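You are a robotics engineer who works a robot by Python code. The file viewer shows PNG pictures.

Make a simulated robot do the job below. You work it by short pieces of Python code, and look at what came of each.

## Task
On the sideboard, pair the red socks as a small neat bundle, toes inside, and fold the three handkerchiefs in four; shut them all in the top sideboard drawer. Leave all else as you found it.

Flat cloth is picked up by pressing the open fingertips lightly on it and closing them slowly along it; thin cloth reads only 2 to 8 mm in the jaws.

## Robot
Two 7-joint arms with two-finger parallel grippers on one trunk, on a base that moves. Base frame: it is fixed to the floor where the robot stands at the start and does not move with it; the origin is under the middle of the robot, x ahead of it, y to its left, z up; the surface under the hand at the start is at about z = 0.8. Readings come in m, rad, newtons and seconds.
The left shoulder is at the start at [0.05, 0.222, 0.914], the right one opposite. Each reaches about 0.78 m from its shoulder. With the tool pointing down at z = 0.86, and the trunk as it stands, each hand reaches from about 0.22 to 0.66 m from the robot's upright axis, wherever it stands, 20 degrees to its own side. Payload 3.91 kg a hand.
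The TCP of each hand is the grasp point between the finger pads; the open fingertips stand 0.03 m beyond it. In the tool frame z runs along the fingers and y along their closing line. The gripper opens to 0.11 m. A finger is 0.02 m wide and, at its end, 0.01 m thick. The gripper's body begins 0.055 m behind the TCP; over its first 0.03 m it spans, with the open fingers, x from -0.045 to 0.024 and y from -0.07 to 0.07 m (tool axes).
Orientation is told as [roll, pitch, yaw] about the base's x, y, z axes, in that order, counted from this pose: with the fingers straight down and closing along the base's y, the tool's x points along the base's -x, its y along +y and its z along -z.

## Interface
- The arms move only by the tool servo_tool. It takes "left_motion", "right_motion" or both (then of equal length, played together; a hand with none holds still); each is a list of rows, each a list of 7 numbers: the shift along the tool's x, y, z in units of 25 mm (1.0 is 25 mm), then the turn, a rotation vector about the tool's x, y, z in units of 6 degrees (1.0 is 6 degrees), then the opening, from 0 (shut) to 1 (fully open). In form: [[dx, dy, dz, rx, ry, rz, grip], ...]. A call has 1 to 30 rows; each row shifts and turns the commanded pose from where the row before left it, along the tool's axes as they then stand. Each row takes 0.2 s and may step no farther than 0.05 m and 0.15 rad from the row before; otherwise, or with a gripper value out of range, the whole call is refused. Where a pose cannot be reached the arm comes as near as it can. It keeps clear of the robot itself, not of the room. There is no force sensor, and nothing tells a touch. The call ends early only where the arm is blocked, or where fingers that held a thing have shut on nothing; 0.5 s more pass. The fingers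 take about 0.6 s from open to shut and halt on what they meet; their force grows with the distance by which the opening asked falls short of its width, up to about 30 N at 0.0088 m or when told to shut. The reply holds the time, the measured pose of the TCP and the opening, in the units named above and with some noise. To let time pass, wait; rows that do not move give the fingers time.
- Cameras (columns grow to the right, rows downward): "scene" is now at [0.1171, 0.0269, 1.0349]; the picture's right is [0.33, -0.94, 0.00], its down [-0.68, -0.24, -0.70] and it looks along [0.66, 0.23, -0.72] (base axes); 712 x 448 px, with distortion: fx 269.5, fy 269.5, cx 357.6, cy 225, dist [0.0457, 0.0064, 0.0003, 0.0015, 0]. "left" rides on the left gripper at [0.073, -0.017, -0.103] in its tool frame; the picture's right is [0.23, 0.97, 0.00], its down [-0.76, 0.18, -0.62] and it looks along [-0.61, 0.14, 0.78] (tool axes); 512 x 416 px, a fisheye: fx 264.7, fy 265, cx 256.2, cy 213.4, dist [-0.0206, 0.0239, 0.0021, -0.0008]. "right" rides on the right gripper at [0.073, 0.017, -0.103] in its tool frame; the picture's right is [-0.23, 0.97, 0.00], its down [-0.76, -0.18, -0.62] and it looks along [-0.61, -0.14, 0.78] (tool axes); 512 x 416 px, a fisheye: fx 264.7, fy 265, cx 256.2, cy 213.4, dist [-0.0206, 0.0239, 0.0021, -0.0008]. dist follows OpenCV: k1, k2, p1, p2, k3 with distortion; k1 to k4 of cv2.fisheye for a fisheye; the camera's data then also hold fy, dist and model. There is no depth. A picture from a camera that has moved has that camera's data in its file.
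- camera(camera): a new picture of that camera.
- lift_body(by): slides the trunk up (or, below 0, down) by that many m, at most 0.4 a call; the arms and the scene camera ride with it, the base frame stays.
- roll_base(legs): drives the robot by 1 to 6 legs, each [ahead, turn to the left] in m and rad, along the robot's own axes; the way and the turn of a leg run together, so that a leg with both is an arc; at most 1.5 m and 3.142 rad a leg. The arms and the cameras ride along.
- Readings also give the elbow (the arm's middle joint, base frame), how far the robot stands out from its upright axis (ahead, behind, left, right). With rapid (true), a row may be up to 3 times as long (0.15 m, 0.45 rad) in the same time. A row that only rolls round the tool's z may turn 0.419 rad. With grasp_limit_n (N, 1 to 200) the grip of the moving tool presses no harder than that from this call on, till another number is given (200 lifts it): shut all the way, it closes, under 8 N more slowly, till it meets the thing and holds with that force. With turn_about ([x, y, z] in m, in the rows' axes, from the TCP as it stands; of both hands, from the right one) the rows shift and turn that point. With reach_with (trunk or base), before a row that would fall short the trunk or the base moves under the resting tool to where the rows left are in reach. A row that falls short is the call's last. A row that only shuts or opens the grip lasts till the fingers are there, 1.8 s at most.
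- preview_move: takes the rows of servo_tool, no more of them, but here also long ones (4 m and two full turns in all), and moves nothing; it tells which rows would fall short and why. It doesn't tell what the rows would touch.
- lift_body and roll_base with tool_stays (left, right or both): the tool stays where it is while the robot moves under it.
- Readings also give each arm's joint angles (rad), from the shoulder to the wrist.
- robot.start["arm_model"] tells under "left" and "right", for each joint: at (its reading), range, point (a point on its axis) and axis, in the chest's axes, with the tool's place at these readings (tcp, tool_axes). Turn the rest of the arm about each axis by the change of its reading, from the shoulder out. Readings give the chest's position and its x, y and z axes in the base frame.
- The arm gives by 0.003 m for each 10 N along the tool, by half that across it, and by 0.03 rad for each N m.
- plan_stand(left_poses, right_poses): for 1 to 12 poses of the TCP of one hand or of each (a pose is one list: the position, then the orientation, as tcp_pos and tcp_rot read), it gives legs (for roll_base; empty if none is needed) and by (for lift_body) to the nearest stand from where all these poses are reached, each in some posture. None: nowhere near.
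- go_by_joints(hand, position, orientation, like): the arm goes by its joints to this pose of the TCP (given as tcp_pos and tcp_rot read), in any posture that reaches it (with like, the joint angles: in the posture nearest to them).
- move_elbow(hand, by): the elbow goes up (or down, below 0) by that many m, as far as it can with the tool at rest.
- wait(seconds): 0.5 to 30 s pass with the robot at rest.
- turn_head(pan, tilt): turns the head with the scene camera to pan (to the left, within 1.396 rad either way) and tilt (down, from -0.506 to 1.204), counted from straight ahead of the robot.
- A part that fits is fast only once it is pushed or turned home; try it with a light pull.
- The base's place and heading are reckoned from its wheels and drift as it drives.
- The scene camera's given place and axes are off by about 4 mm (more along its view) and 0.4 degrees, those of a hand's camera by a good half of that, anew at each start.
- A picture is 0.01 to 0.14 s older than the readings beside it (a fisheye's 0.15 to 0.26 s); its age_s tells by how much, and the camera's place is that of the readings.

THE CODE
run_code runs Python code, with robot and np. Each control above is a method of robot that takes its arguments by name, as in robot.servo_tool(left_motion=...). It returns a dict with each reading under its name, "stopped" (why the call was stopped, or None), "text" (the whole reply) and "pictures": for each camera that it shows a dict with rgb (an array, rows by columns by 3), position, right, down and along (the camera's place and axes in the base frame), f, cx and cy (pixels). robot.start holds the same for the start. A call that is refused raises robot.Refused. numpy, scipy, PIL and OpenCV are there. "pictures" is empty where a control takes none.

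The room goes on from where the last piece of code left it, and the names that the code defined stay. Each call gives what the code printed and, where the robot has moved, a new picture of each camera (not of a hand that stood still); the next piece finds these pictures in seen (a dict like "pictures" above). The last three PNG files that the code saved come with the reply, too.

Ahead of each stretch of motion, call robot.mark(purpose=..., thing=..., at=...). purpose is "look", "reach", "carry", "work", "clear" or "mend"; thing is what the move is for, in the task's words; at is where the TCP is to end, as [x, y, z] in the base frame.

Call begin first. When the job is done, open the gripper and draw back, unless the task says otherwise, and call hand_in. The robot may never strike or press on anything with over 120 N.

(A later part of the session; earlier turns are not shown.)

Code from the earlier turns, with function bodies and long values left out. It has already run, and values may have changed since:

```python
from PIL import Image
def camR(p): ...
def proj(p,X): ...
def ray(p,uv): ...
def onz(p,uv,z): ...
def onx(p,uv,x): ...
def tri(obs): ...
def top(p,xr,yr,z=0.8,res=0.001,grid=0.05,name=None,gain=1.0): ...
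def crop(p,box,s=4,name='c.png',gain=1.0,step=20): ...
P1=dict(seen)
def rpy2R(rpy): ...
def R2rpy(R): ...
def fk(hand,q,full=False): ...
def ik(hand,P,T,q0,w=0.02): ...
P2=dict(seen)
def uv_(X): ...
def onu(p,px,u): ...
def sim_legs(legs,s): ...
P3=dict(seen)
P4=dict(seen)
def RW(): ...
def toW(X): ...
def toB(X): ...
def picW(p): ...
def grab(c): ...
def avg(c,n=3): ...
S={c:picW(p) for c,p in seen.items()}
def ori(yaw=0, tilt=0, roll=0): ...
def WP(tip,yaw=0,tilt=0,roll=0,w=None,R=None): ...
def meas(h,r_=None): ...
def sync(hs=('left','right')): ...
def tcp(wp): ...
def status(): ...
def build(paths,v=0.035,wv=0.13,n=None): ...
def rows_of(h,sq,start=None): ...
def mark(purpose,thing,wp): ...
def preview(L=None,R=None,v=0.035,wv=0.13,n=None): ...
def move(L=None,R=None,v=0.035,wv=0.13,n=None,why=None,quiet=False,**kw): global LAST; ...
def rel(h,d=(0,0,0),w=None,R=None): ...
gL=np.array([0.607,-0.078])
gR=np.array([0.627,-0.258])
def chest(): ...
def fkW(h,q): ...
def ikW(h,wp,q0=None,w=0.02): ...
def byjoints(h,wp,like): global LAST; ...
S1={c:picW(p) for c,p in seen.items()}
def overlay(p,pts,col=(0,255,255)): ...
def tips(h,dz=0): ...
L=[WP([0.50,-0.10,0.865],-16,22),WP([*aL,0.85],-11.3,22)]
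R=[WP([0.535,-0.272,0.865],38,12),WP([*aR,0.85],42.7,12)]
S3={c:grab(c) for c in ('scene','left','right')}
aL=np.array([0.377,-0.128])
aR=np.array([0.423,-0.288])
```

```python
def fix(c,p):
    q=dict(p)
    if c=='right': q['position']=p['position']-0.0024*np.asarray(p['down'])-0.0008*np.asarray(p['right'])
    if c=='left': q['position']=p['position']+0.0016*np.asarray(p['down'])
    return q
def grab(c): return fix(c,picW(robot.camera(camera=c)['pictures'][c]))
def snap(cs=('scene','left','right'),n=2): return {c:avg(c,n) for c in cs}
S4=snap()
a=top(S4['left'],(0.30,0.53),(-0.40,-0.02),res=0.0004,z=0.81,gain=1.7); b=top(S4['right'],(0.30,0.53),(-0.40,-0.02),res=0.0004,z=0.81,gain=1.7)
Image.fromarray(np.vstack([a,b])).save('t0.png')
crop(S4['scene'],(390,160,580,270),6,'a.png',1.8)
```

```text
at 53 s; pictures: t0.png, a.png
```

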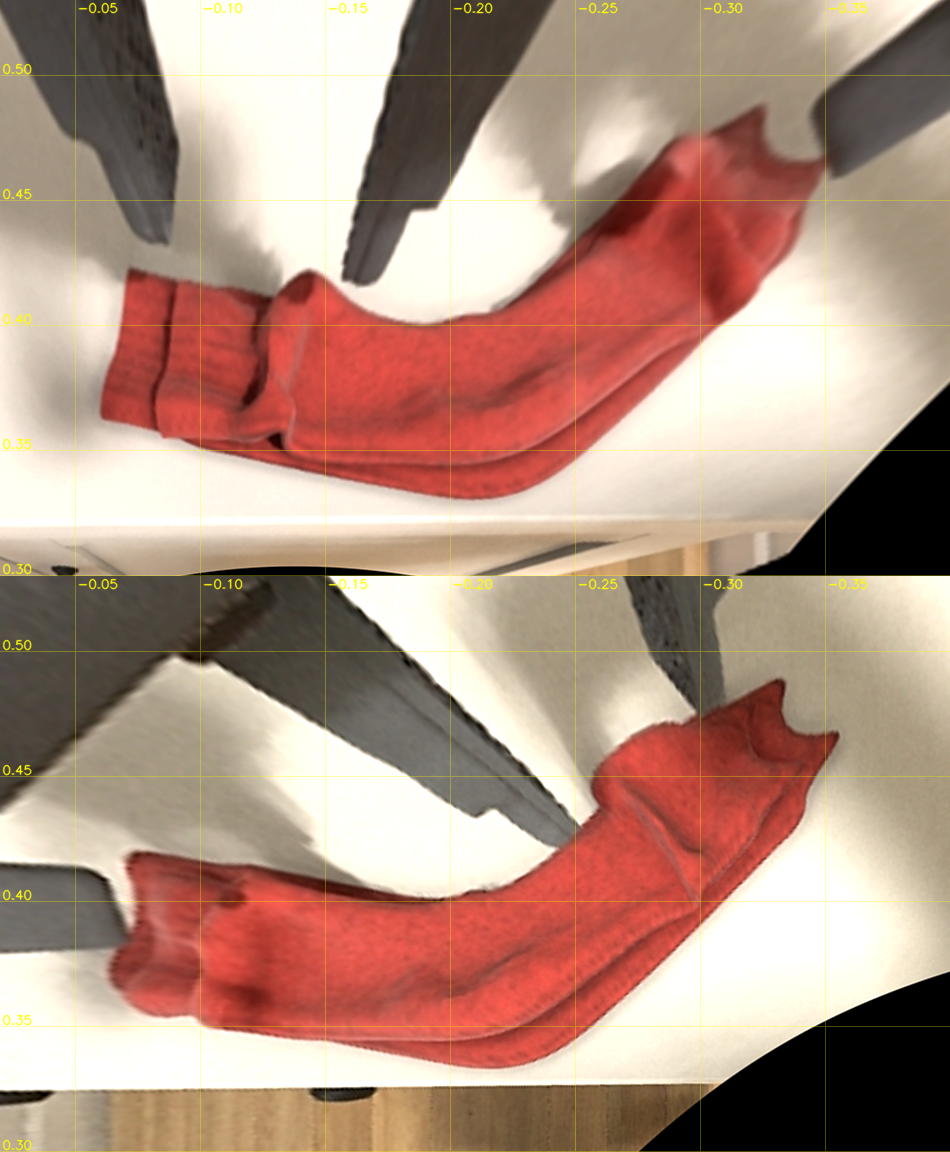

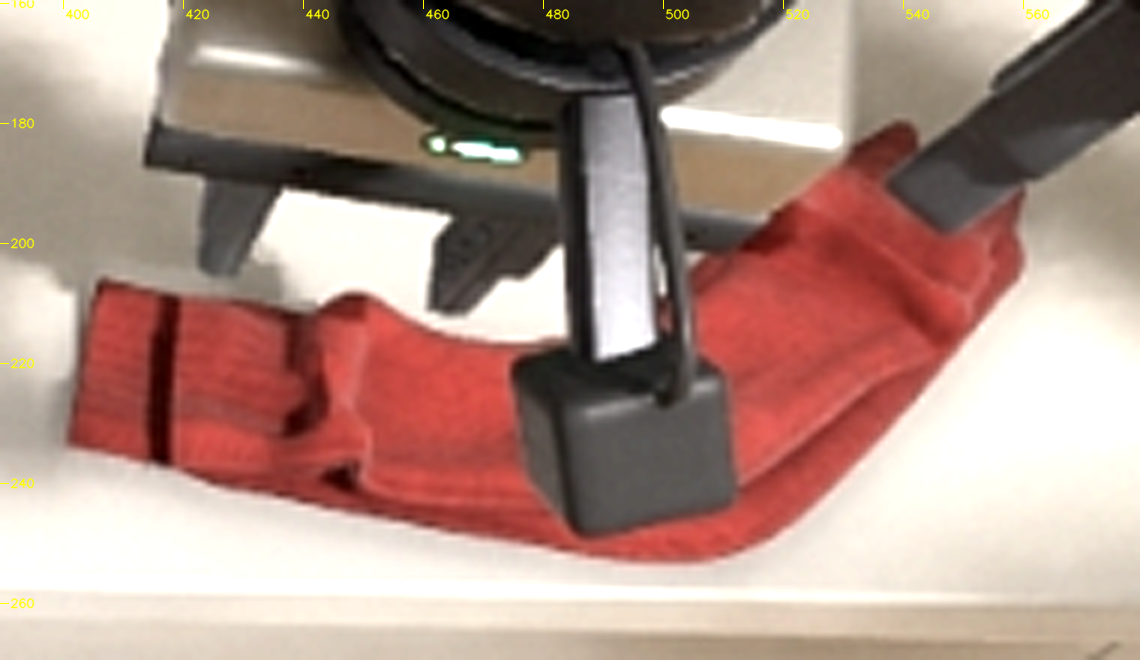

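```python
heel=np.array([0.371,-0.215]); f=np.array([0.665,-0.747]); 
def fs(s,z): return [*(heel+f*s),z]
yw=-48.3
L=[WP([0.41,0.0,0.93],-8,10,w=0.07),WP([0.43,0.20,0.97],0,0,w=0.07),None]
R=[WP([0.44,-0.30,0.875],0,-10,w=0.075),WP(fs(0.130,0.845),yw,-35,w=0.08),WP(fs(0.130,0.8065),yw,-35,w=0.08)]
preview(L,R)
q=None
for wp in R+[WP(fs(0.11,0.85),yw,-5),WP(fs(0.07,0.855),yw,25),WP(fs(0.035,0.828),yw,55)]:
    q,ep,er=ikW('right',wp,q); print(q.round(2),round(ep,4),round(er,3))
```

```text
17 rows: every row is in reach
[ 1.64  1.   -1.59  1.63  1.72 -1.75  0.66] 0.0 0.0
[ 1.49  0.92 -1.57  1.09  2.09 -1.8   1.07] 0.0 0.0
[ 1.42  0.9  -1.58  1.05  2.07 -1.73  1.02] 0.0 0.0
[ 1.57  1.09 -1.56  1.72  1.66 -1.59  1.5 ] 0.0 0.0
[ 1.59  1.02 -1.63  2.2   1.16 -1.73  2.03] 0.0 0.0
[ 1.7   0.56 -2.17  2.32  0.85 -1.98  2.68] 0.0 0.0
at 53 s; pictures: scene
```

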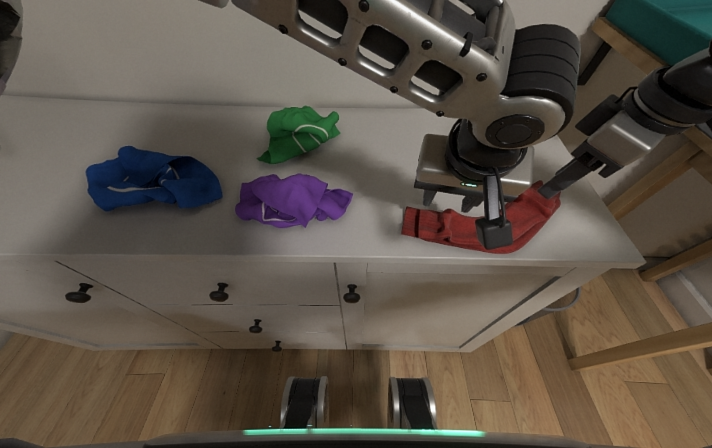

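```python
b=onx(S['scene'],[(592,27)],0.745)[0]; print(b, onz(S['scene'],[(683,99)],b[2]))
if b[1]<-0.48:
    R[-1]=WP(fs(0.130,0.815),yw,-35,w=0.08)
    move(L,R,why=('reach','toes of the red socks'))
```

```text
[ 0.745      -0.42668054  0.95215281] [[ 0.49425945 -0.43117125  0.95215281]]
at 53 s; pictures: none, as the robot has not moved
```

```python
print('board corner',toW(tri([(P1['scene'],(540,146)),(P2['scene'],(578,25)),(P3['scene'],(297,41))])[0]))
print('table corner',toW(tri([(P1['scene'],(550.5,231)),(P3['scene'],(351,137))])[0]))
print('tray corner',toW(tri([(P1['scene'],(545,122)),(P4['scene'],(547,377))])[0]))
def body_pts(wp,h='right'):
    P=tcp(wp); T=wp['R']; sg=1 if h=='right' else -1
    d={'body':[P+T@[a,b,c] for a in (-0.045,0.024) for b in (-0.07,0.07) for c in (-0.055,-0.11)],
       'cam':[P+T@[0.073+a,sg*0.017+b,-0.103+c] for a in (-0.02,0.03) for b in (-0.022,0.022) for c in (-0.03,0.02)],
       'wrist':[P+T@[0,0,-0.19]+0.045*np.array(v) for v in ([1,0,0],[-1,0,0],[0,1,0],[0,-1,0],[0,0,1],[0,0,-1])]}
    return {k:np.array(v) for k,v in d.items()}
for t in (-35,-25,-20):
    for k,v in body_pts(WP(fs(0.13,0.806),yw,t)).items():
        i=v[:,1].argmin(); print(t,k,v[i].round(3))
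```

```text
board corner [ 0.57401446 -0.52296262  0.89541006]
table corner [ 0.35851542 -0.48034473  0.73869917]
tray corner [ 0.53167048 -0.47407506  0.98275383]
-35 body [ 0.483 -0.446  0.895]
-35 cam [ 0.487 -0.353  0.97 ]
-35 wrist [ 0.541 -0.451  0.986]
-25 body [ 0.472 -0.433  0.914]
-25 cam [ 0.468 -0.331  0.976]
-25 wrist [ 0.519 -0.427  1.005]
-20 body [ 0.465 -0.426  0.922]
-20 cam [ 0.458 -0.32   0.977]
-20 wrist [ 0.508 -0.413  1.013]
at 53 s; pictures: none, as the robot has not moved
```

```python
a=crop(S['scene'],(570,0,712,130),4,None,1.8); b=crop(S1['right'],(0,240,100,370),4,None,1.8); c=crop(S4['right'],(0,275,100,405),4,None,1.8)
Image.fromarray(np.hstack([a,b,c])).save('a.png')
```

```text
at 53 s; pictures: a.png
```

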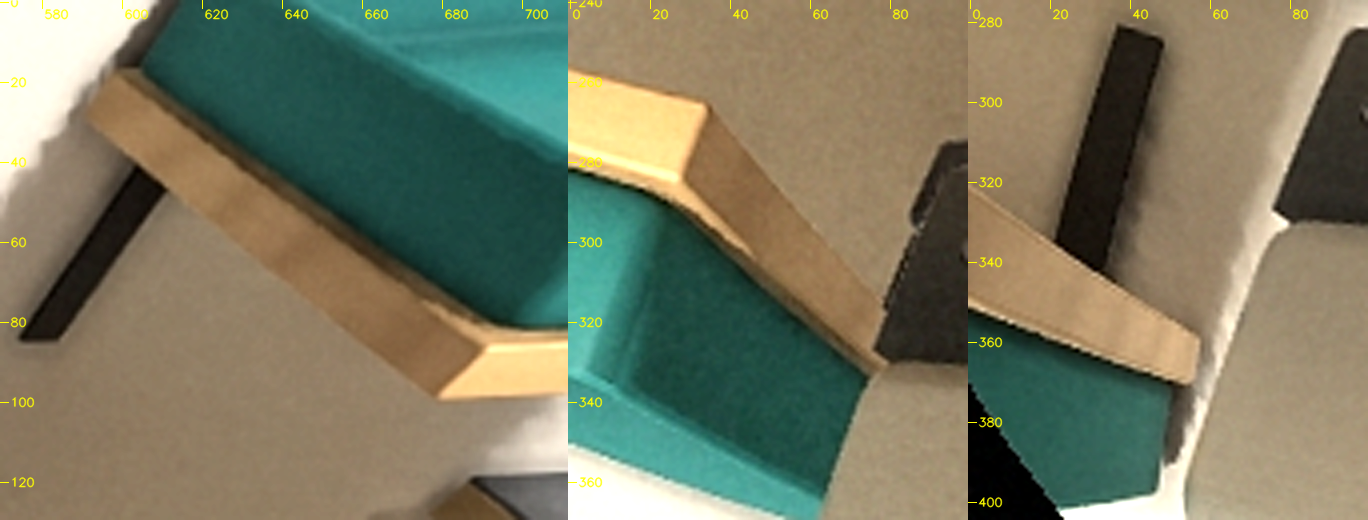

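```python
print(tri([(S['scene'],(679,99)),(fix('right',S1['right']),(34.5,265))]))
print(tri([(S['scene'],(691,86)),(fix('right',S1['right']),(28,285))]))
print(tri([(S['scene'],(591,28)),(S4['right'],(57.5,358.5))]))
print(tri([(S['scene'],(599,17)),(S4['right'],(55,370.5))]))
```

```text
(array([ 0.50090326, -0.4337403 ,  0.94793461]), [0.0005327404503601777, 0.0005327404503604783])
(array([ 0.50168874, -0.43220211,  0.96525559]), [8.264252144676185e-05, 8.264252144705115e-05])
(array([ 0.73798836, -0.42074021,  0.95234257]), [0.0009580846480596505, 0.0009580846480595688])
(array([ 0.7353975 , -0.42080701,  0.96936403]), [0.0007830159054128475, 0.0007830159054127771])
at 53 s; pictures: none, as the robot has not moved
```

```python
L=[WP([0.41,0.0,0.93],-8,10,w=0.07),WP([0.43,0.20,0.97],0,0,w=0.07),None]
R=[WP([0.44,-0.30,0.87],0,-5,w=0.075),WP(fs(0.132,0.845),yw,-22,w=0.085),WP(fs(0.132,0.808),yw,-22,w=0.085)]
move(L,R,v=[0.035,0.035,0.015],why=('reach','toes of the red socks'))
```

```text
left tip [0.4303 0.2002 0.9704] err(mm) [0.3 0.2 0.4] rot err [ 0.1 -0.1 -0.1] w 0.07 q [ 2.13  0.75 -1.9   1.75  1.98 -1.57  0.91] elb [0.24 0.42 1.18]
right tip [ 0.4595 -0.3132  0.8075] err(mm) [ 0.7  0.4 -0.5] rot err [ 0.1  0.2 -0.1] w 0.0835 q [ 1.48  0.99 -1.61  1.32  1.91 -1.59  1.18] elb [ 0.24 -0.45  1.05]
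chest [0.    0.    1.065] t 56.5 stopped None
at 56 s; pictures: scene, right, left
```

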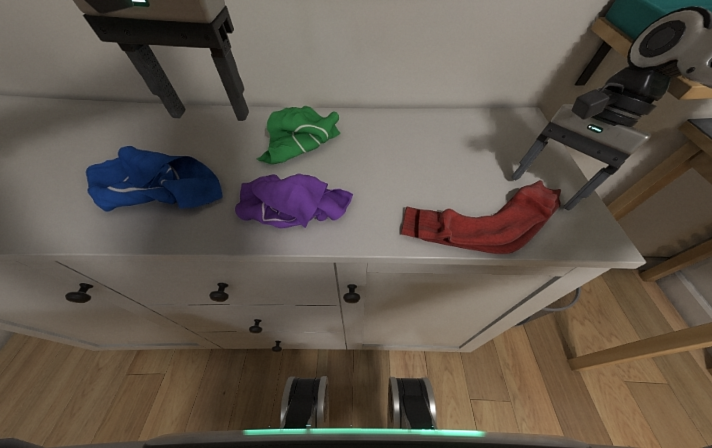

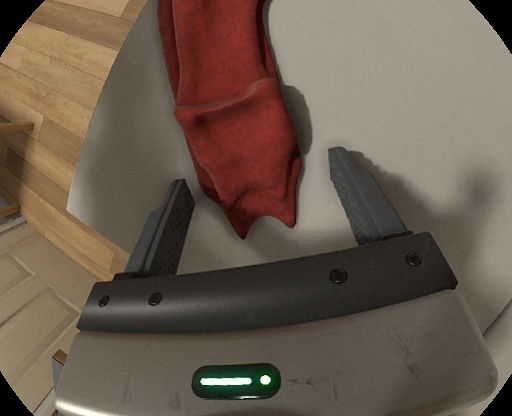

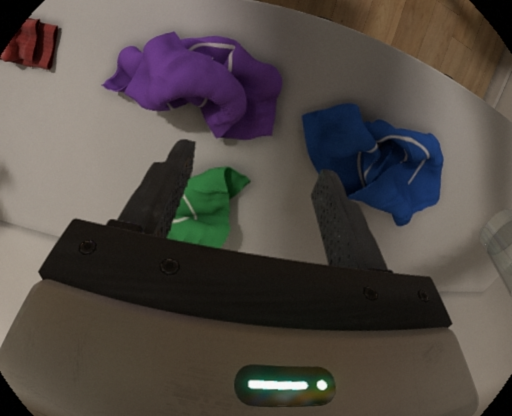

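```python
S5=snap(('scene','left'))
nn=np.array([0.747,0.665,0])
p0=np.array(fs(0.133,0.8028))-0.004*nn
move(R=[WP(p0,yw,-22,w=0.07)],n=[2],why=('reach','toes of the red socks'))
move(R=[WP(p0+[0,0,0.0003],yw,-22,w=0.0),None],n=[7,2],grasp_limit_n=10)
```

```text
left tip [0.43   0.2004 0.9705] err(mm) [-0.   0.4  0.5] rot err [ 0.1 -0.1 -0.1] w 0.07 q [ 2.13  0.75 -1.9   1.75  1.98 -1.57  0.91] elb [0.24 0.42 1.18]
right tip [ 0.457  -0.3159  0.8038] err(mm) [0.6 1.1 1. ] rot err [ 0.1  0.1 -0.1] w 0.0695 q [ 1.47  1.   -1.61  1.32  1.91 -1.58  1.17] elb [ 0.24 -0.46  1.05]
chest [-0.     0.     1.066] t 57.1 stopped None
left tip [0.4302 0.2002 0.9704] err(mm) [0.2 0.2 0.4] rot err [ 0.1 -0.1 -0.1] w 0.07 q [ 2.13  0.75 -1.9   1.75  1.98 -1.57  0.91] elb [0.24 0.42 1.18]
right tip [ 0.4567 -0.3171  0.8038] err(mm) [ 0.2 -0.1  0.7] rot err [ 0.1  0.1 -0.2] w 0.0067 q [ 1.47  1.   -1.61  1.32  1.91 -1.58  1.17] elb [ 0.24 -0.46  1.05]
chest [-0.     0.     1.065] t 62.8 stopped None
at 63 s; pictures: scene, right
```

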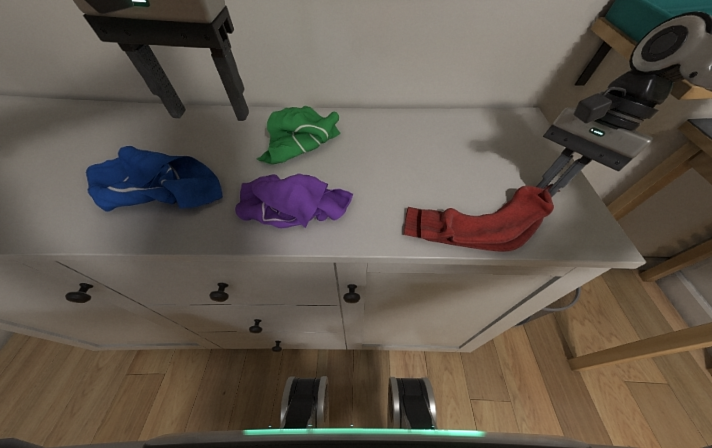

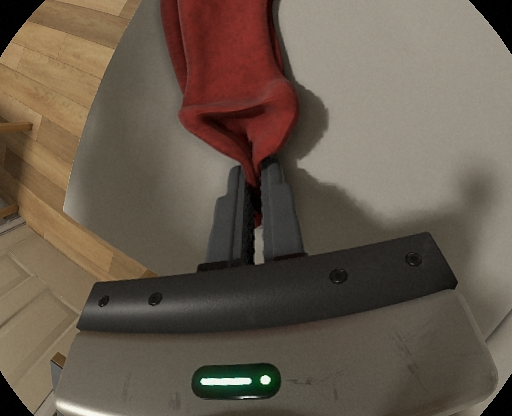

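```python
R=[WP(fs(0.122,0.833),yw,-8),WP(fs(0.095,0.856),yw,12),WP(fs(0.060,0.858),yw,33)]
move(R=R,v=0.015,wv=0.11,why=('work','toes of the red socks'))
crop(grab('scene'),(390,150,600,280),5,'a.png',1.8);
```

```text
left tip [0.4303 0.1999 0.9704] err(mm) [ 0.3 -0.1  0.4] rot err [ 0.1 -0.1 -0.1] w 0.07 q [ 2.13  0.75 -1.9   1.75  1.98 -1.57  0.91] elb [0.24 0.42 1.18]
right tip [ 0.4114 -0.2598  0.8586] err(mm) [ 0.5 -0.   0.6] rot err [ 0.4  0.  -0. ] w 0.0065 q [ 1.67  0.94 -1.77  2.28  1.08 -1.78  2.18] elb [ 0.25 -0.45  1.08]
chest [-0.    -0.     1.065] t 65.5 stopped None
at 66 s; pictures: scene, right, a.png
```

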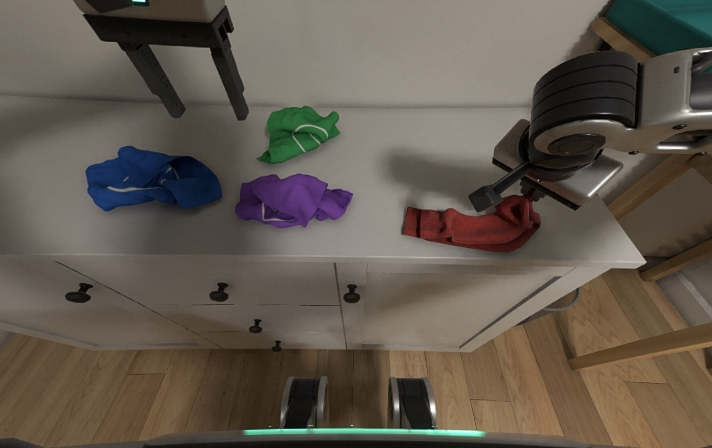

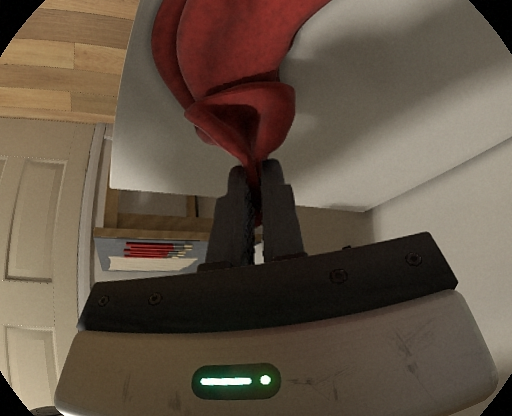

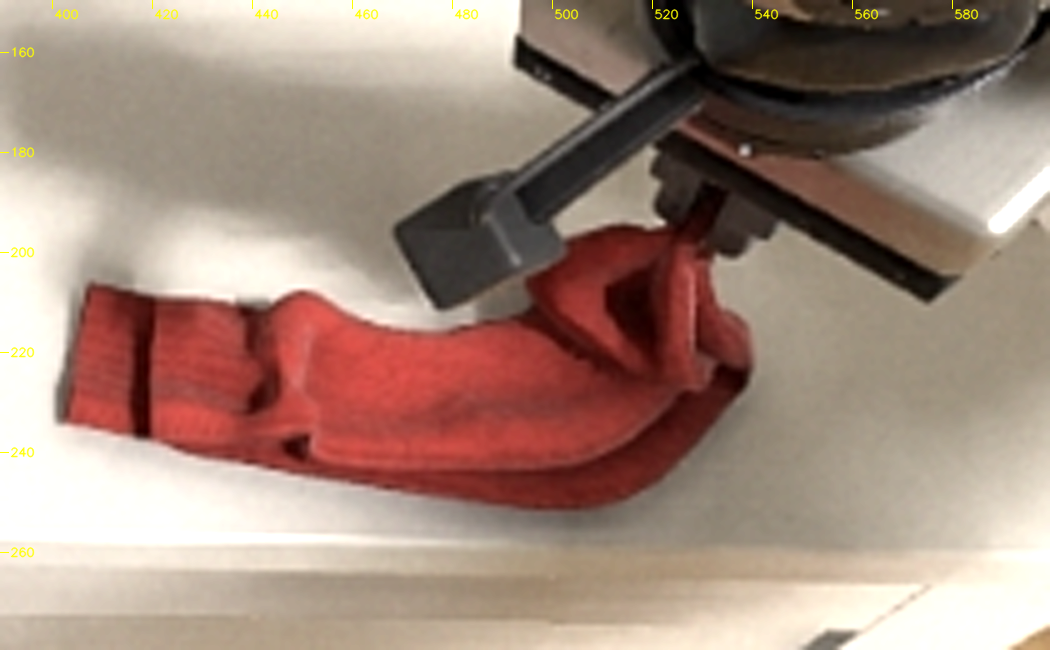

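```python
R=[WP([0.394,-0.238,0.850],yw-4,42),WP([0.382,-0.218,0.828],yw-8,48)]
preview(R=R,v=0.012)
move(R=R,v=0.012,wv=0.11,why=('work','toes of the red socks'))
crop(grab('scene'),(390,150,600,280),5,'a.png',1.8);
```

```text
6 rows: every row is in reach
left tip [0.4303 0.1998 0.9713] err(mm) [ 0.3 -0.2  1.3] rot err [ 0.1 -0.2 -0.1] w 0.07 q [ 2.14  0.75 -1.91  1.75  1.98 -1.56  0.91] elb [0.24 0.42 1.19]
right tip [ 0.3821 -0.2183  0.8286] err(mm) [ 0.1 -0.3  0.6] rot err [-0.1  0.1  0. ] w 0.0065 q [ 1.66  0.52 -2.02  2.25  1.06 -1.98  2.74] elb [ 0.32 -0.35  1.08]
chest [-0.    -0.     1.066] t 68.7 stopped None
at 69 s; pictures: scene, right, a.png
```

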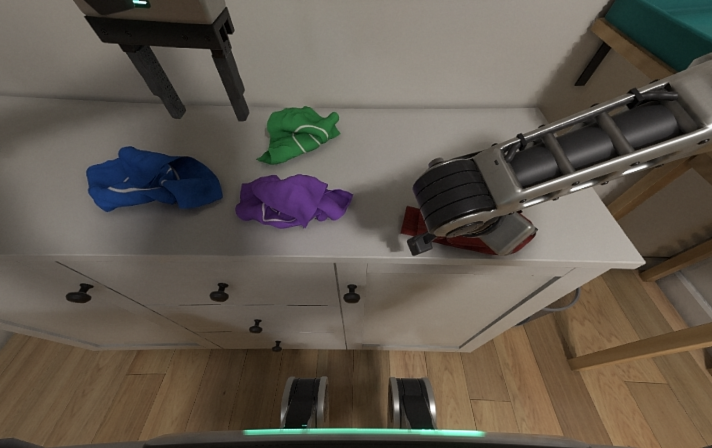

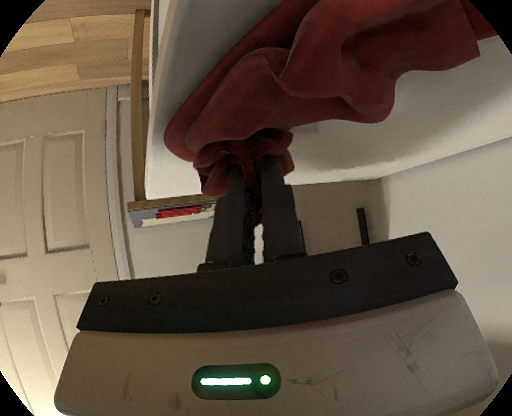

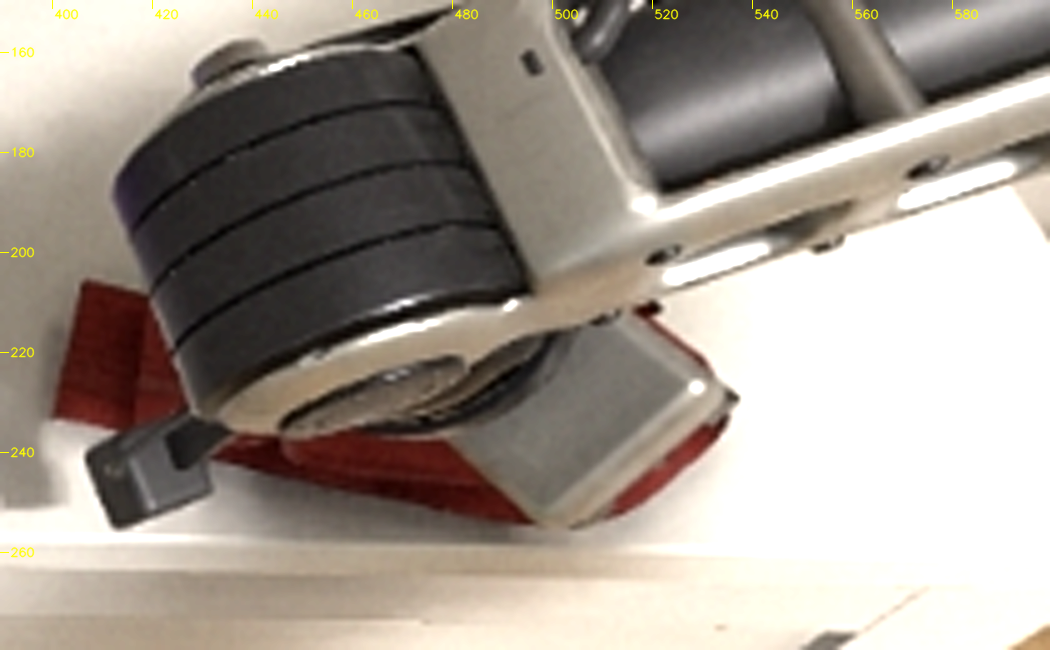

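```python
move(R=[rel('right',(0,0,-0.003),w=0.055)],n=[4],why=('clear','toes of the red socks'),quiet=True)
a=grab('right')
move(R=[WP([0.378,-0.19,0.865],-62,40,w=0.07),WP([0.385,-0.12,0.885],-85,25,w=0.085)],v=0.025,why=('reach','cuffs of the red socks'))
crop(a,(120,0,500,240),3,'a.png',1.8);
```

```text
left tip [0.4304 0.2001 0.9702] err(mm) [0.4 0.1 0.2] rot err [ 0.1 -0.1 -0.1] w 0.07 q [ 2.14  0.75 -1.91  1.75  1.98 -1.56  0.91] elb [0.24 0.42 1.18]
right tip [ 0.3853 -0.1193  0.8852] err(mm) [0.3 0.7 0.2] rot err [ 0.   0.4 -0.3] w 0.0848 q [ 1.94  0.35 -1.91  1.88  1.77 -1.71  2.94] elb [ 0.33 -0.3   1.16]
chest [ 0.    -0.     1.066] t 77.4 stopped None
at 77 s; pictures: scene, right, a.png
```

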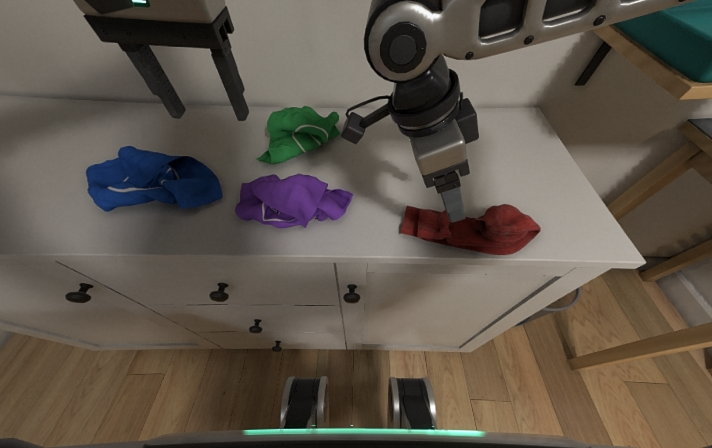

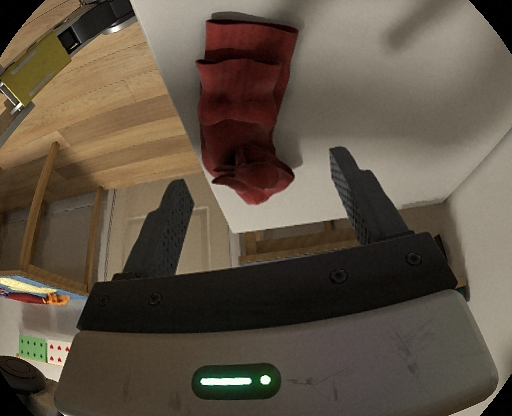

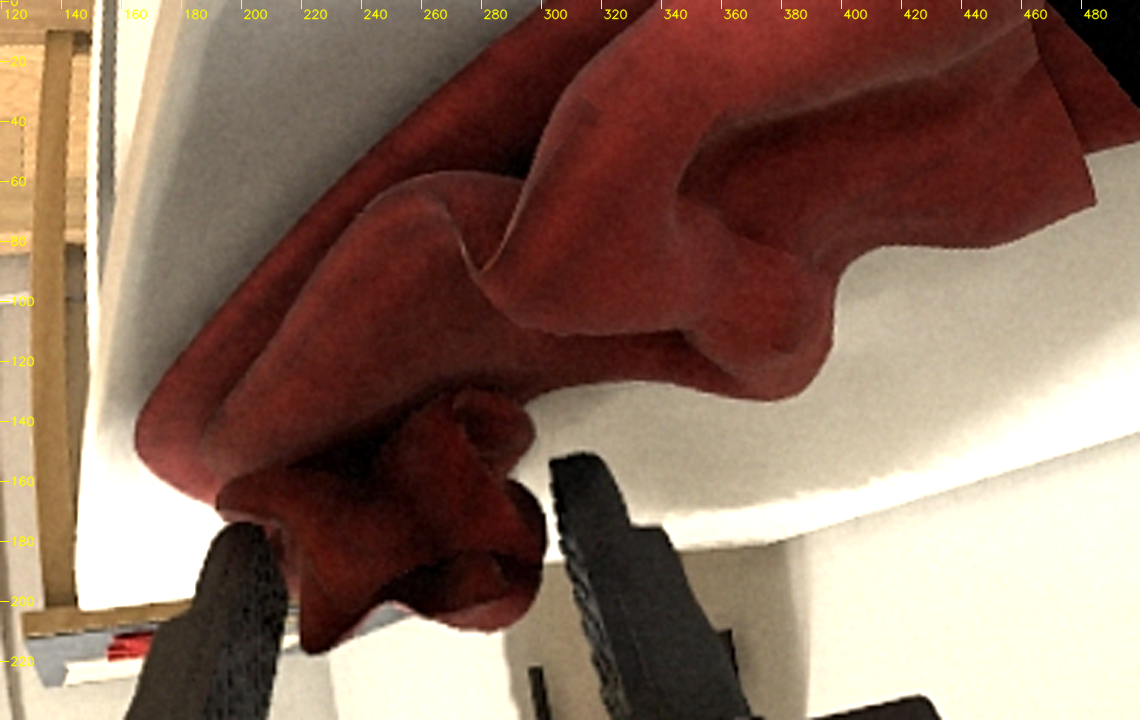

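```python
S6=snap(('scene','right'),3)
a=top(S6['scene'],(0.30,0.48),(-0.33,-0.03),res=0.0003,z=0.812,gain=1.9); b=top(S6['right'],(0.30,0.48),(-0.33,-0.03),res=0.0003,z=0.812,gain=1.9)
Image.fromarray(np.vstack([a,b])).save('t0.png')
crop(S6['right'],(170,0,330,220),5,'a.png',2.0);
```

```text
at 77 s; pictures: t0.png, a.png
```

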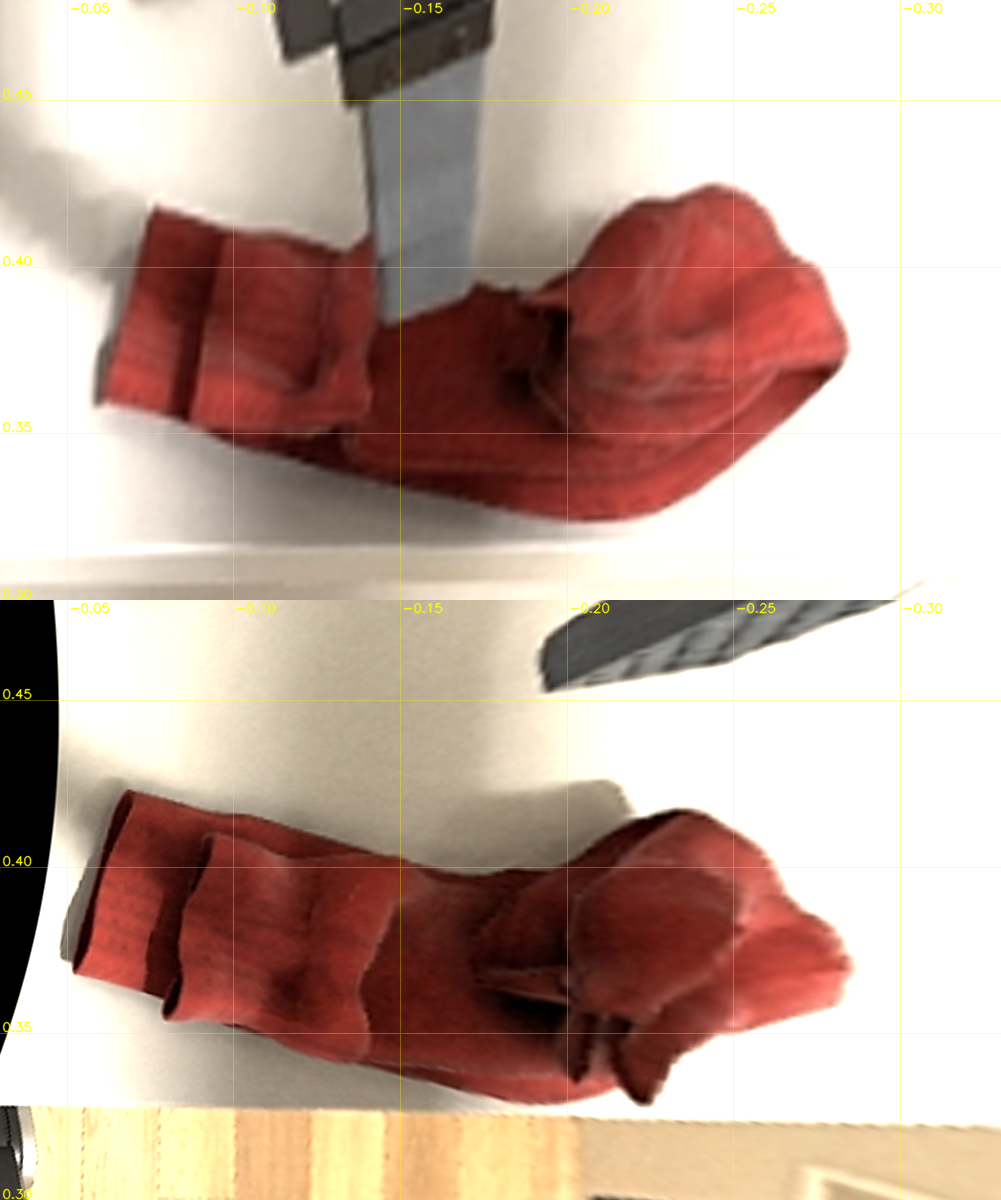

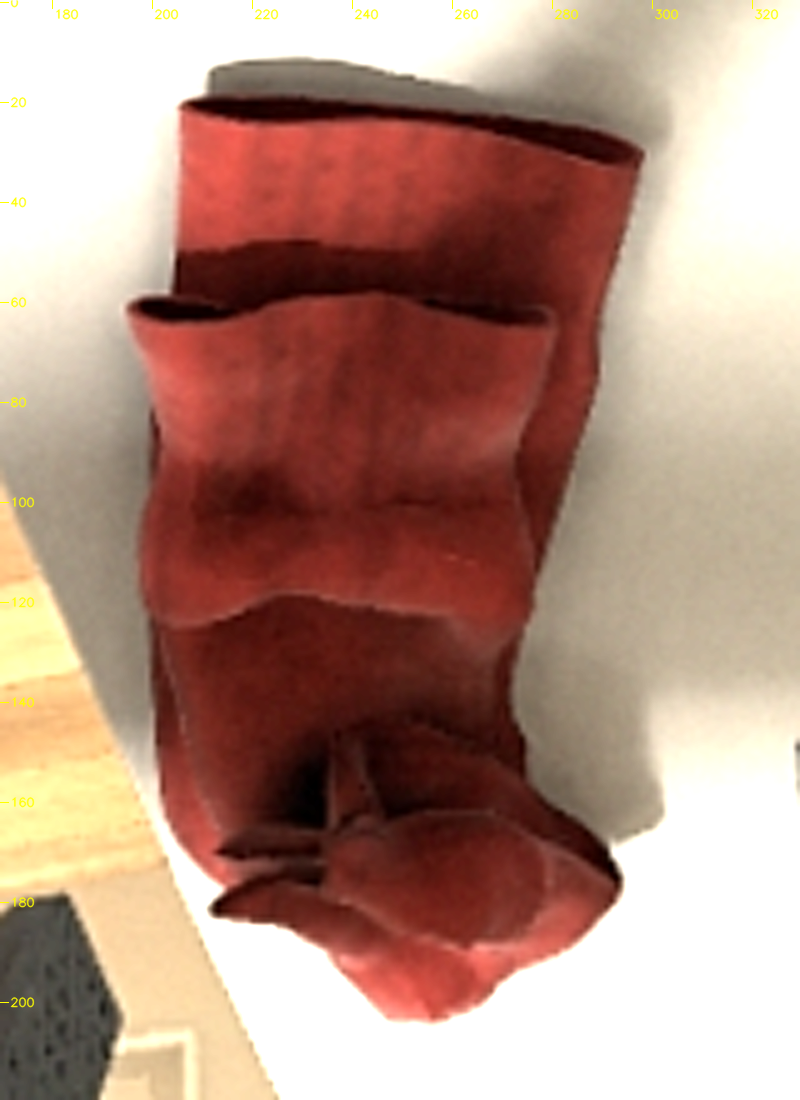

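```python
for y_,t_ in ((-95,25),(-90,30),(-88,25)):
    R=[WP([0.382,-0.085,0.85],y_,t_,w=0.085),WP([0.381,-0.095,0.8045],y_,t_),WP([0.378,-0.112,0.845],-88,10),WP([0.376,-0.16,0.875],-84,-12),WP([0.380,-0.21,0.872],-78,-33),WP([0.386,-0.24,0.85],-72,-50)]
    preview(R=R)
    q=None
    for wp in R:
        q,ep,er=ikW('right',wp,q); print(q.round(2),round(ep,4),round(er,3))
```

```text
17 rows: every row is in reach
[ 2.18  0.02 -2.31  1.75  2.13 -1.31  2.97] 0.0 0.0
[ 2.15 -0.06 -2.45  1.76  2.13 -1.14  2.97] 0.0 0.0
[ 2.29  0.25 -2.41  1.98  2.07 -1.    2.81] 0.0 0.0
[ 2.35  0.78 -2.43  2.1   2.1  -0.96  2.4 ] 0.0 0.0
[ 2.22  1.15 -2.39  1.93  2.32 -1.08  1.81] 0.0 0.0
[ 1.95  1.18 -2.31  1.64  2.63 -1.25  1.32] 0.0 0.0
17 rows: every row is in reach
[ 2.11  0.   -2.25  1.73  2.03 -1.43  2.97] 0.0 0.0
[ 2.1  -0.08 -2.4   1.74  2.05 -1.25  2.97] 0.0 0.0
[ 2.24  0.29 -2.35  1.98  2.01 -1.06  2.84] 0.0 0.0
[ 2.3   0.82 -2.36  2.1   2.05 -1.01  2.43] 0.0 0.0
[ 2.16  1.18 -2.32  1.93  2.28 -1.11  1.83] 0.0 0.0
[ 1.9   1.19 -2.25  1.64  2.6  -1.27  1.34] 0.0 0.0
17 rows: every row is in reach
[ 2.08  0.11 -2.18  1.79  1.95 -1.42  2.97] 0.0 0.0
[ 2.09  0.02 -2.35  1.8   1.97 -1.22  2.97] 0.0 0.0
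[ 2.21  0.33 -2.31  1.98  1.97 -1.1   2.86] 0.0 0.0
[ 2.26  0.85 -2.31  2.1   2.01 -1.04  2.45] 0.0 0.0
[ 2.12  1.19 -2.26  1.93  2.26 -1.12  1.85] 0.0 0.0
[ 1.87  1.2  -2.2   1.64  2.58 -1.27  1.35] 0.0 0.0
at 77 s; pictures: scene
```

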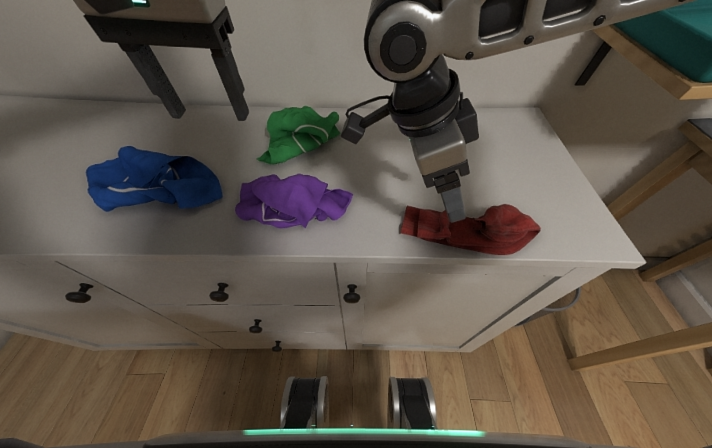

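```python
move(R=[WP([0.383,-0.092,0.845],-95,25,w=0.085),WP([0.382,-0.096,0.8035],-95,25)],v=[0.03,0.015],why=('reach','cuffs of the red socks'))
crop(grab('right'),(130,40,400,260),3.5,'a.png',2.0);
```

```text
left tip [0.43   0.2002 0.9704] err(mm) [0.  0.2 0.4] rot err [ 0.1 -0.1 -0.1] w 0.07 q [ 2.14  0.75 -1.91  1.75  1.98 -1.57  0.91] elb [0.24 0.42 1.18]
right tip [ 0.3822 -0.0961  0.8043] err(mm) [ 0.2 -0.1  0.8] rot err [-0.1  0.   0.2] w 0.0848 q [ 2.1  -0.   -2.39  1.76  2.06 -1.2   3.  ] elb [ 0.32 -0.2   1.2 ]
chest [-0.    -0.     1.065] t 78.9 stopped None
at 79 s; pictures: scene, right, a.png
```

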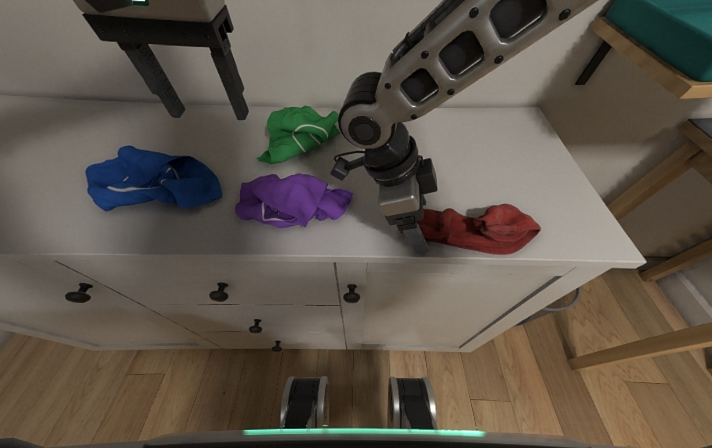

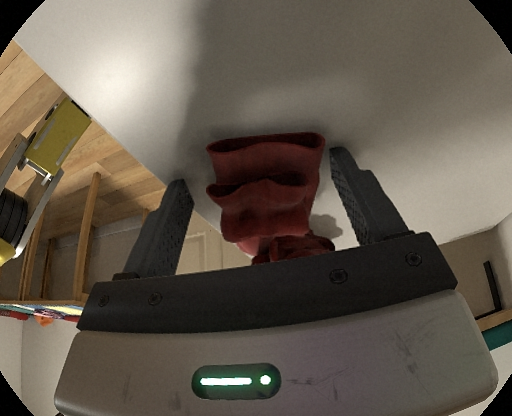

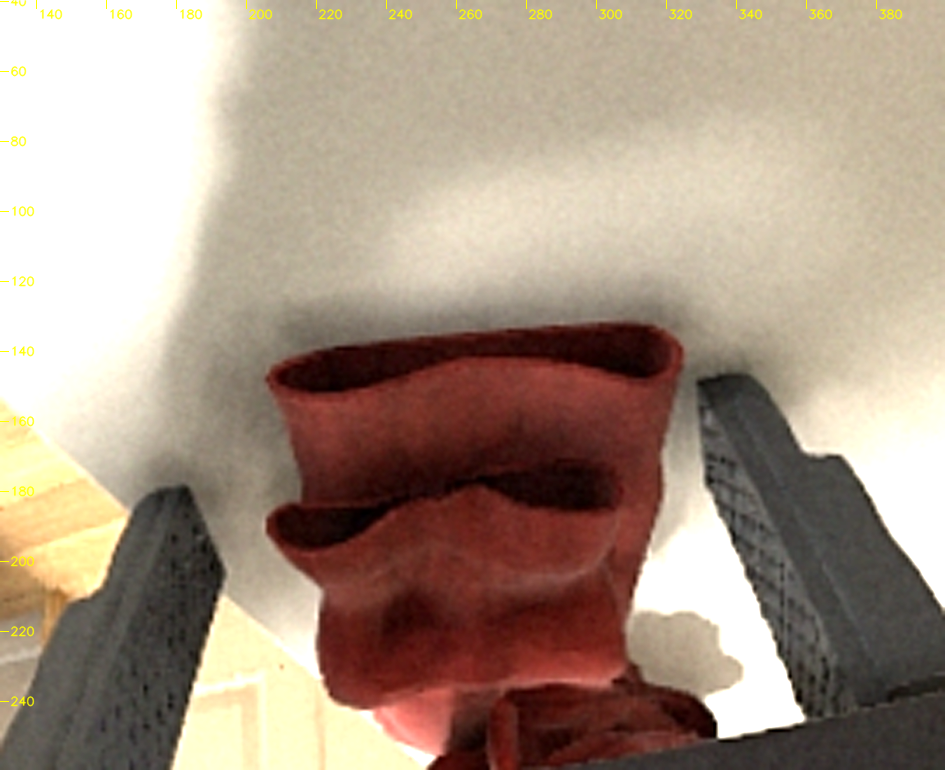

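```python
move(R=[rel('right',(0,0,0.0005),w=0.0),None],n=[5,1],why=('reach','cuffs of the red socks'))
R=[WP([0.378,-0.110,0.843],-90,10),WP([0.374,-0.15,0.875],-86,-10)]
move(R=R,v=0.015,wv=0.11,why=('work','cuffs of the red socks'))
crop(grab('scene'),(390,150,600,280),5,'a.png',1.8);
```

```text
left tip [0.4303 0.2001 0.9703] err(mm) [0.3 0.1 0.3] rot err [ 0.1 -0.1 -0.1] w 0.07 q [ 2.14  0.74 -1.91  1.75  1.98 -1.57  0.91] elb [0.24 0.42 1.18]
right tip [ 0.3818 -0.0956  0.8044] err(mm) [-0.2  0.4  0.4] rot err [ 0.2 -0.  -0.1] w 0.0077 q [ 2.1   0.   -2.39  1.76  2.06 -1.21  3.01] elb [ 0.32 -0.2   1.2 ]
chest [ 0.    -0.     1.065] t 85.1 stopped None
left tip [0.4301 0.2004 0.9701] err(mm) [0.1 0.4 0.1] rot err [ 0.1 -0.  -0.1] w 0.07 q [ 2.14  0.75 -1.91  1.75  1.98 -1.56  0.91] elb [0.24 0.42 1.18]
right tip [ 0.3737 -0.1491  0.8752] err(mm) [-0.3  0.9  0.2] rot err [0.3 0.1 0.3] w 0.0076 q [ 2.21  0.82 -2.24  2.11  1.97 -1.08  2.56] elb [ 0.24 -0.42  1.18]
chest [0.    0.    1.066] t 87.3 stopped None
at 87 s; pictures: scene, right, a.png
```

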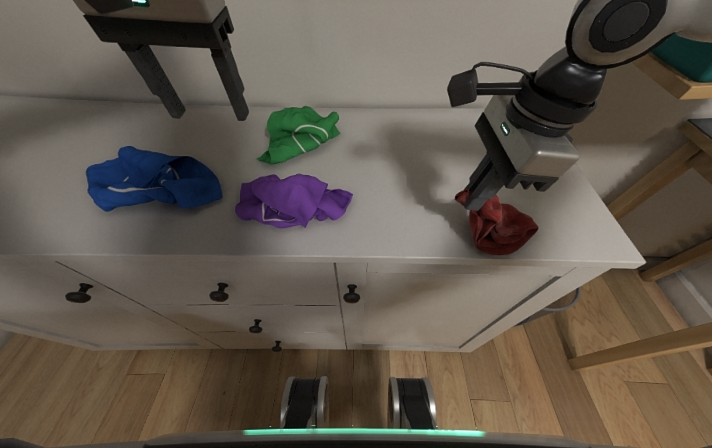

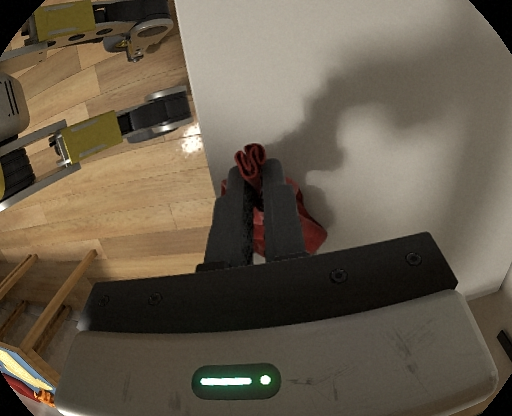

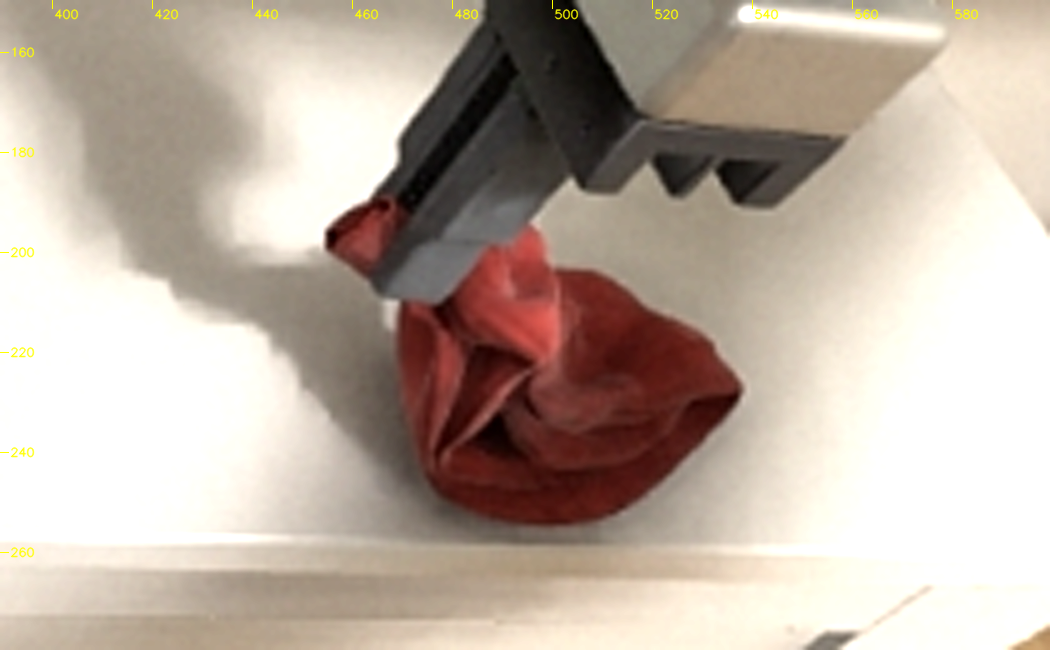

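```python
R=[WP([0.374,-0.195,0.882],-84,-33),WP([0.378,-0.228,0.868],-82,-52),WP([0.381,-0.245,0.852],-80,-65)]
preview(R=R,v=0.015,wv=0.11)
move(R=R,v=0.02,wv=0.11,why=('work','cuffs of the red socks'))
crop(grab('scene'),(420,150,630,280),5,'a.png',1.8);
```

```text
11 rows: every row is in reach
left tip [0.4301 0.2001 0.9705] err(mm) [0.1 0.1 0.5] rot err [ 0.1 -0.1 -0.1] w 0.07 q [ 2.14  0.75 -1.91  1.75  1.98 -1.56  0.91] elb [0.24 0.42 1.18]
right tip [ 0.3814 -0.2442  0.8525] err(mm) [0.4 0.8 0.5] rot err [ 0.4 -0.1  0.2] w 0.0076 q [ 1.58  1.3  -1.99  1.58  2.78 -1.3   1.24] elb [ 0.16 -0.5   1.06]
chest [-0.     0.     1.066] t 90.1 stopped None
at 90 s; pictures: scene, right, a.png
```

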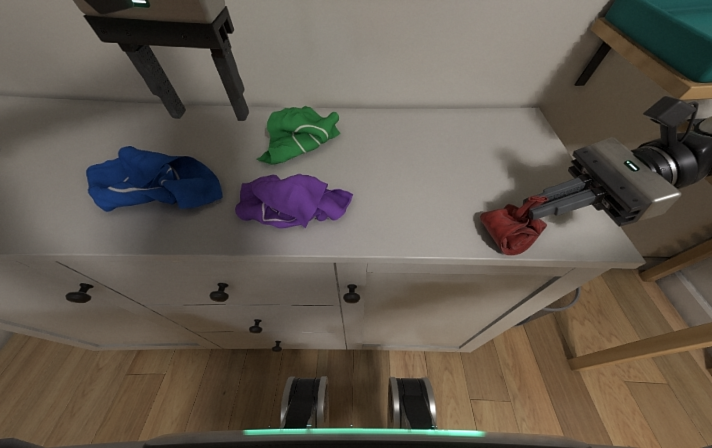

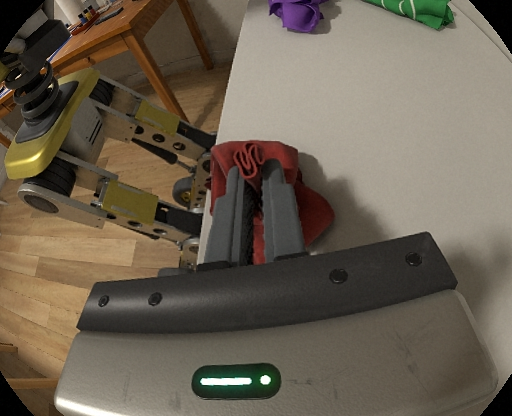

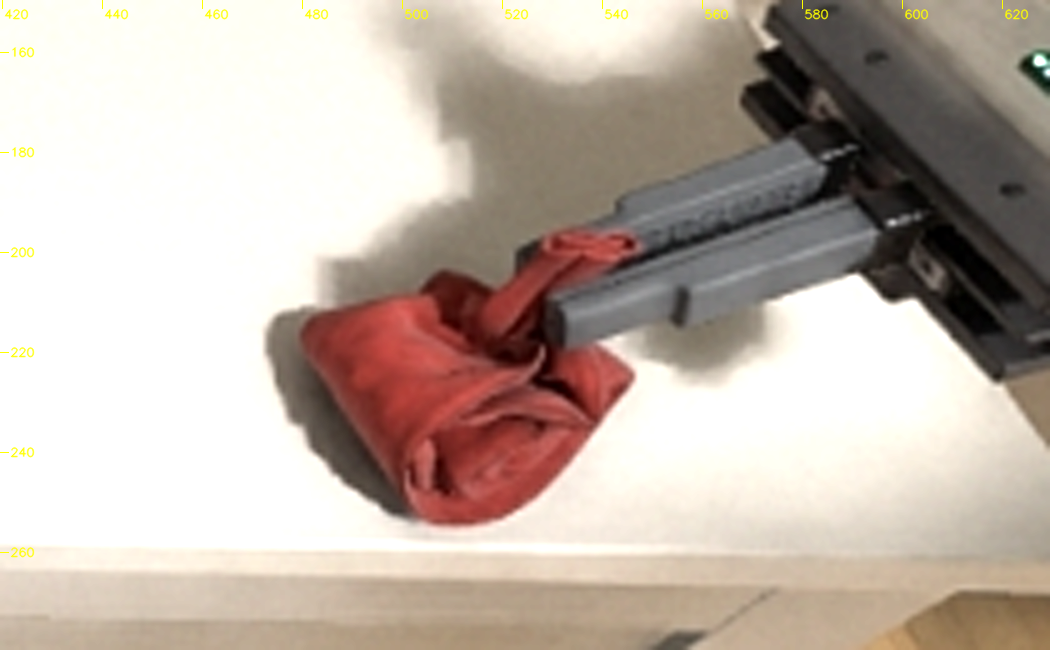

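```python
move(R=[WP([0.382,-0.256,0.840],-80,-65)],v=0.006,why=('work','cuffs of the red socks'),quiet=True)
move(R=[rel('right',(0,0,0),w=0.07)],n=[4],why=('clear','sock bundle'))
crop(grab('scene'),(420,150,630,280),5,'a.png',1.8);
```

```text
left tip [0.4303 0.2001 0.9703] err(mm) [0.3 0.1 0.3] rot err [ 0.1 -0.1 -0.1] w 0.07 q [ 2.14  0.75 -1.91  1.75  1.98 -1.56  0.91] elb [0.24 0.42 1.18]
right tip [ 0.3816 -0.2556  0.8396] err(mm) [-0.4  0.4 -0.4] rot err [ 0.3 -0.1  0. ] w 0.0697 q [ 1.54  1.3  -1.99  1.53  2.79 -1.32  1.19] elb [ 0.16 -0.5   1.06]
chest [0.    0.    1.066] t 92.3 stopped None
at 93 s; pictures: scene, right, a.png
```

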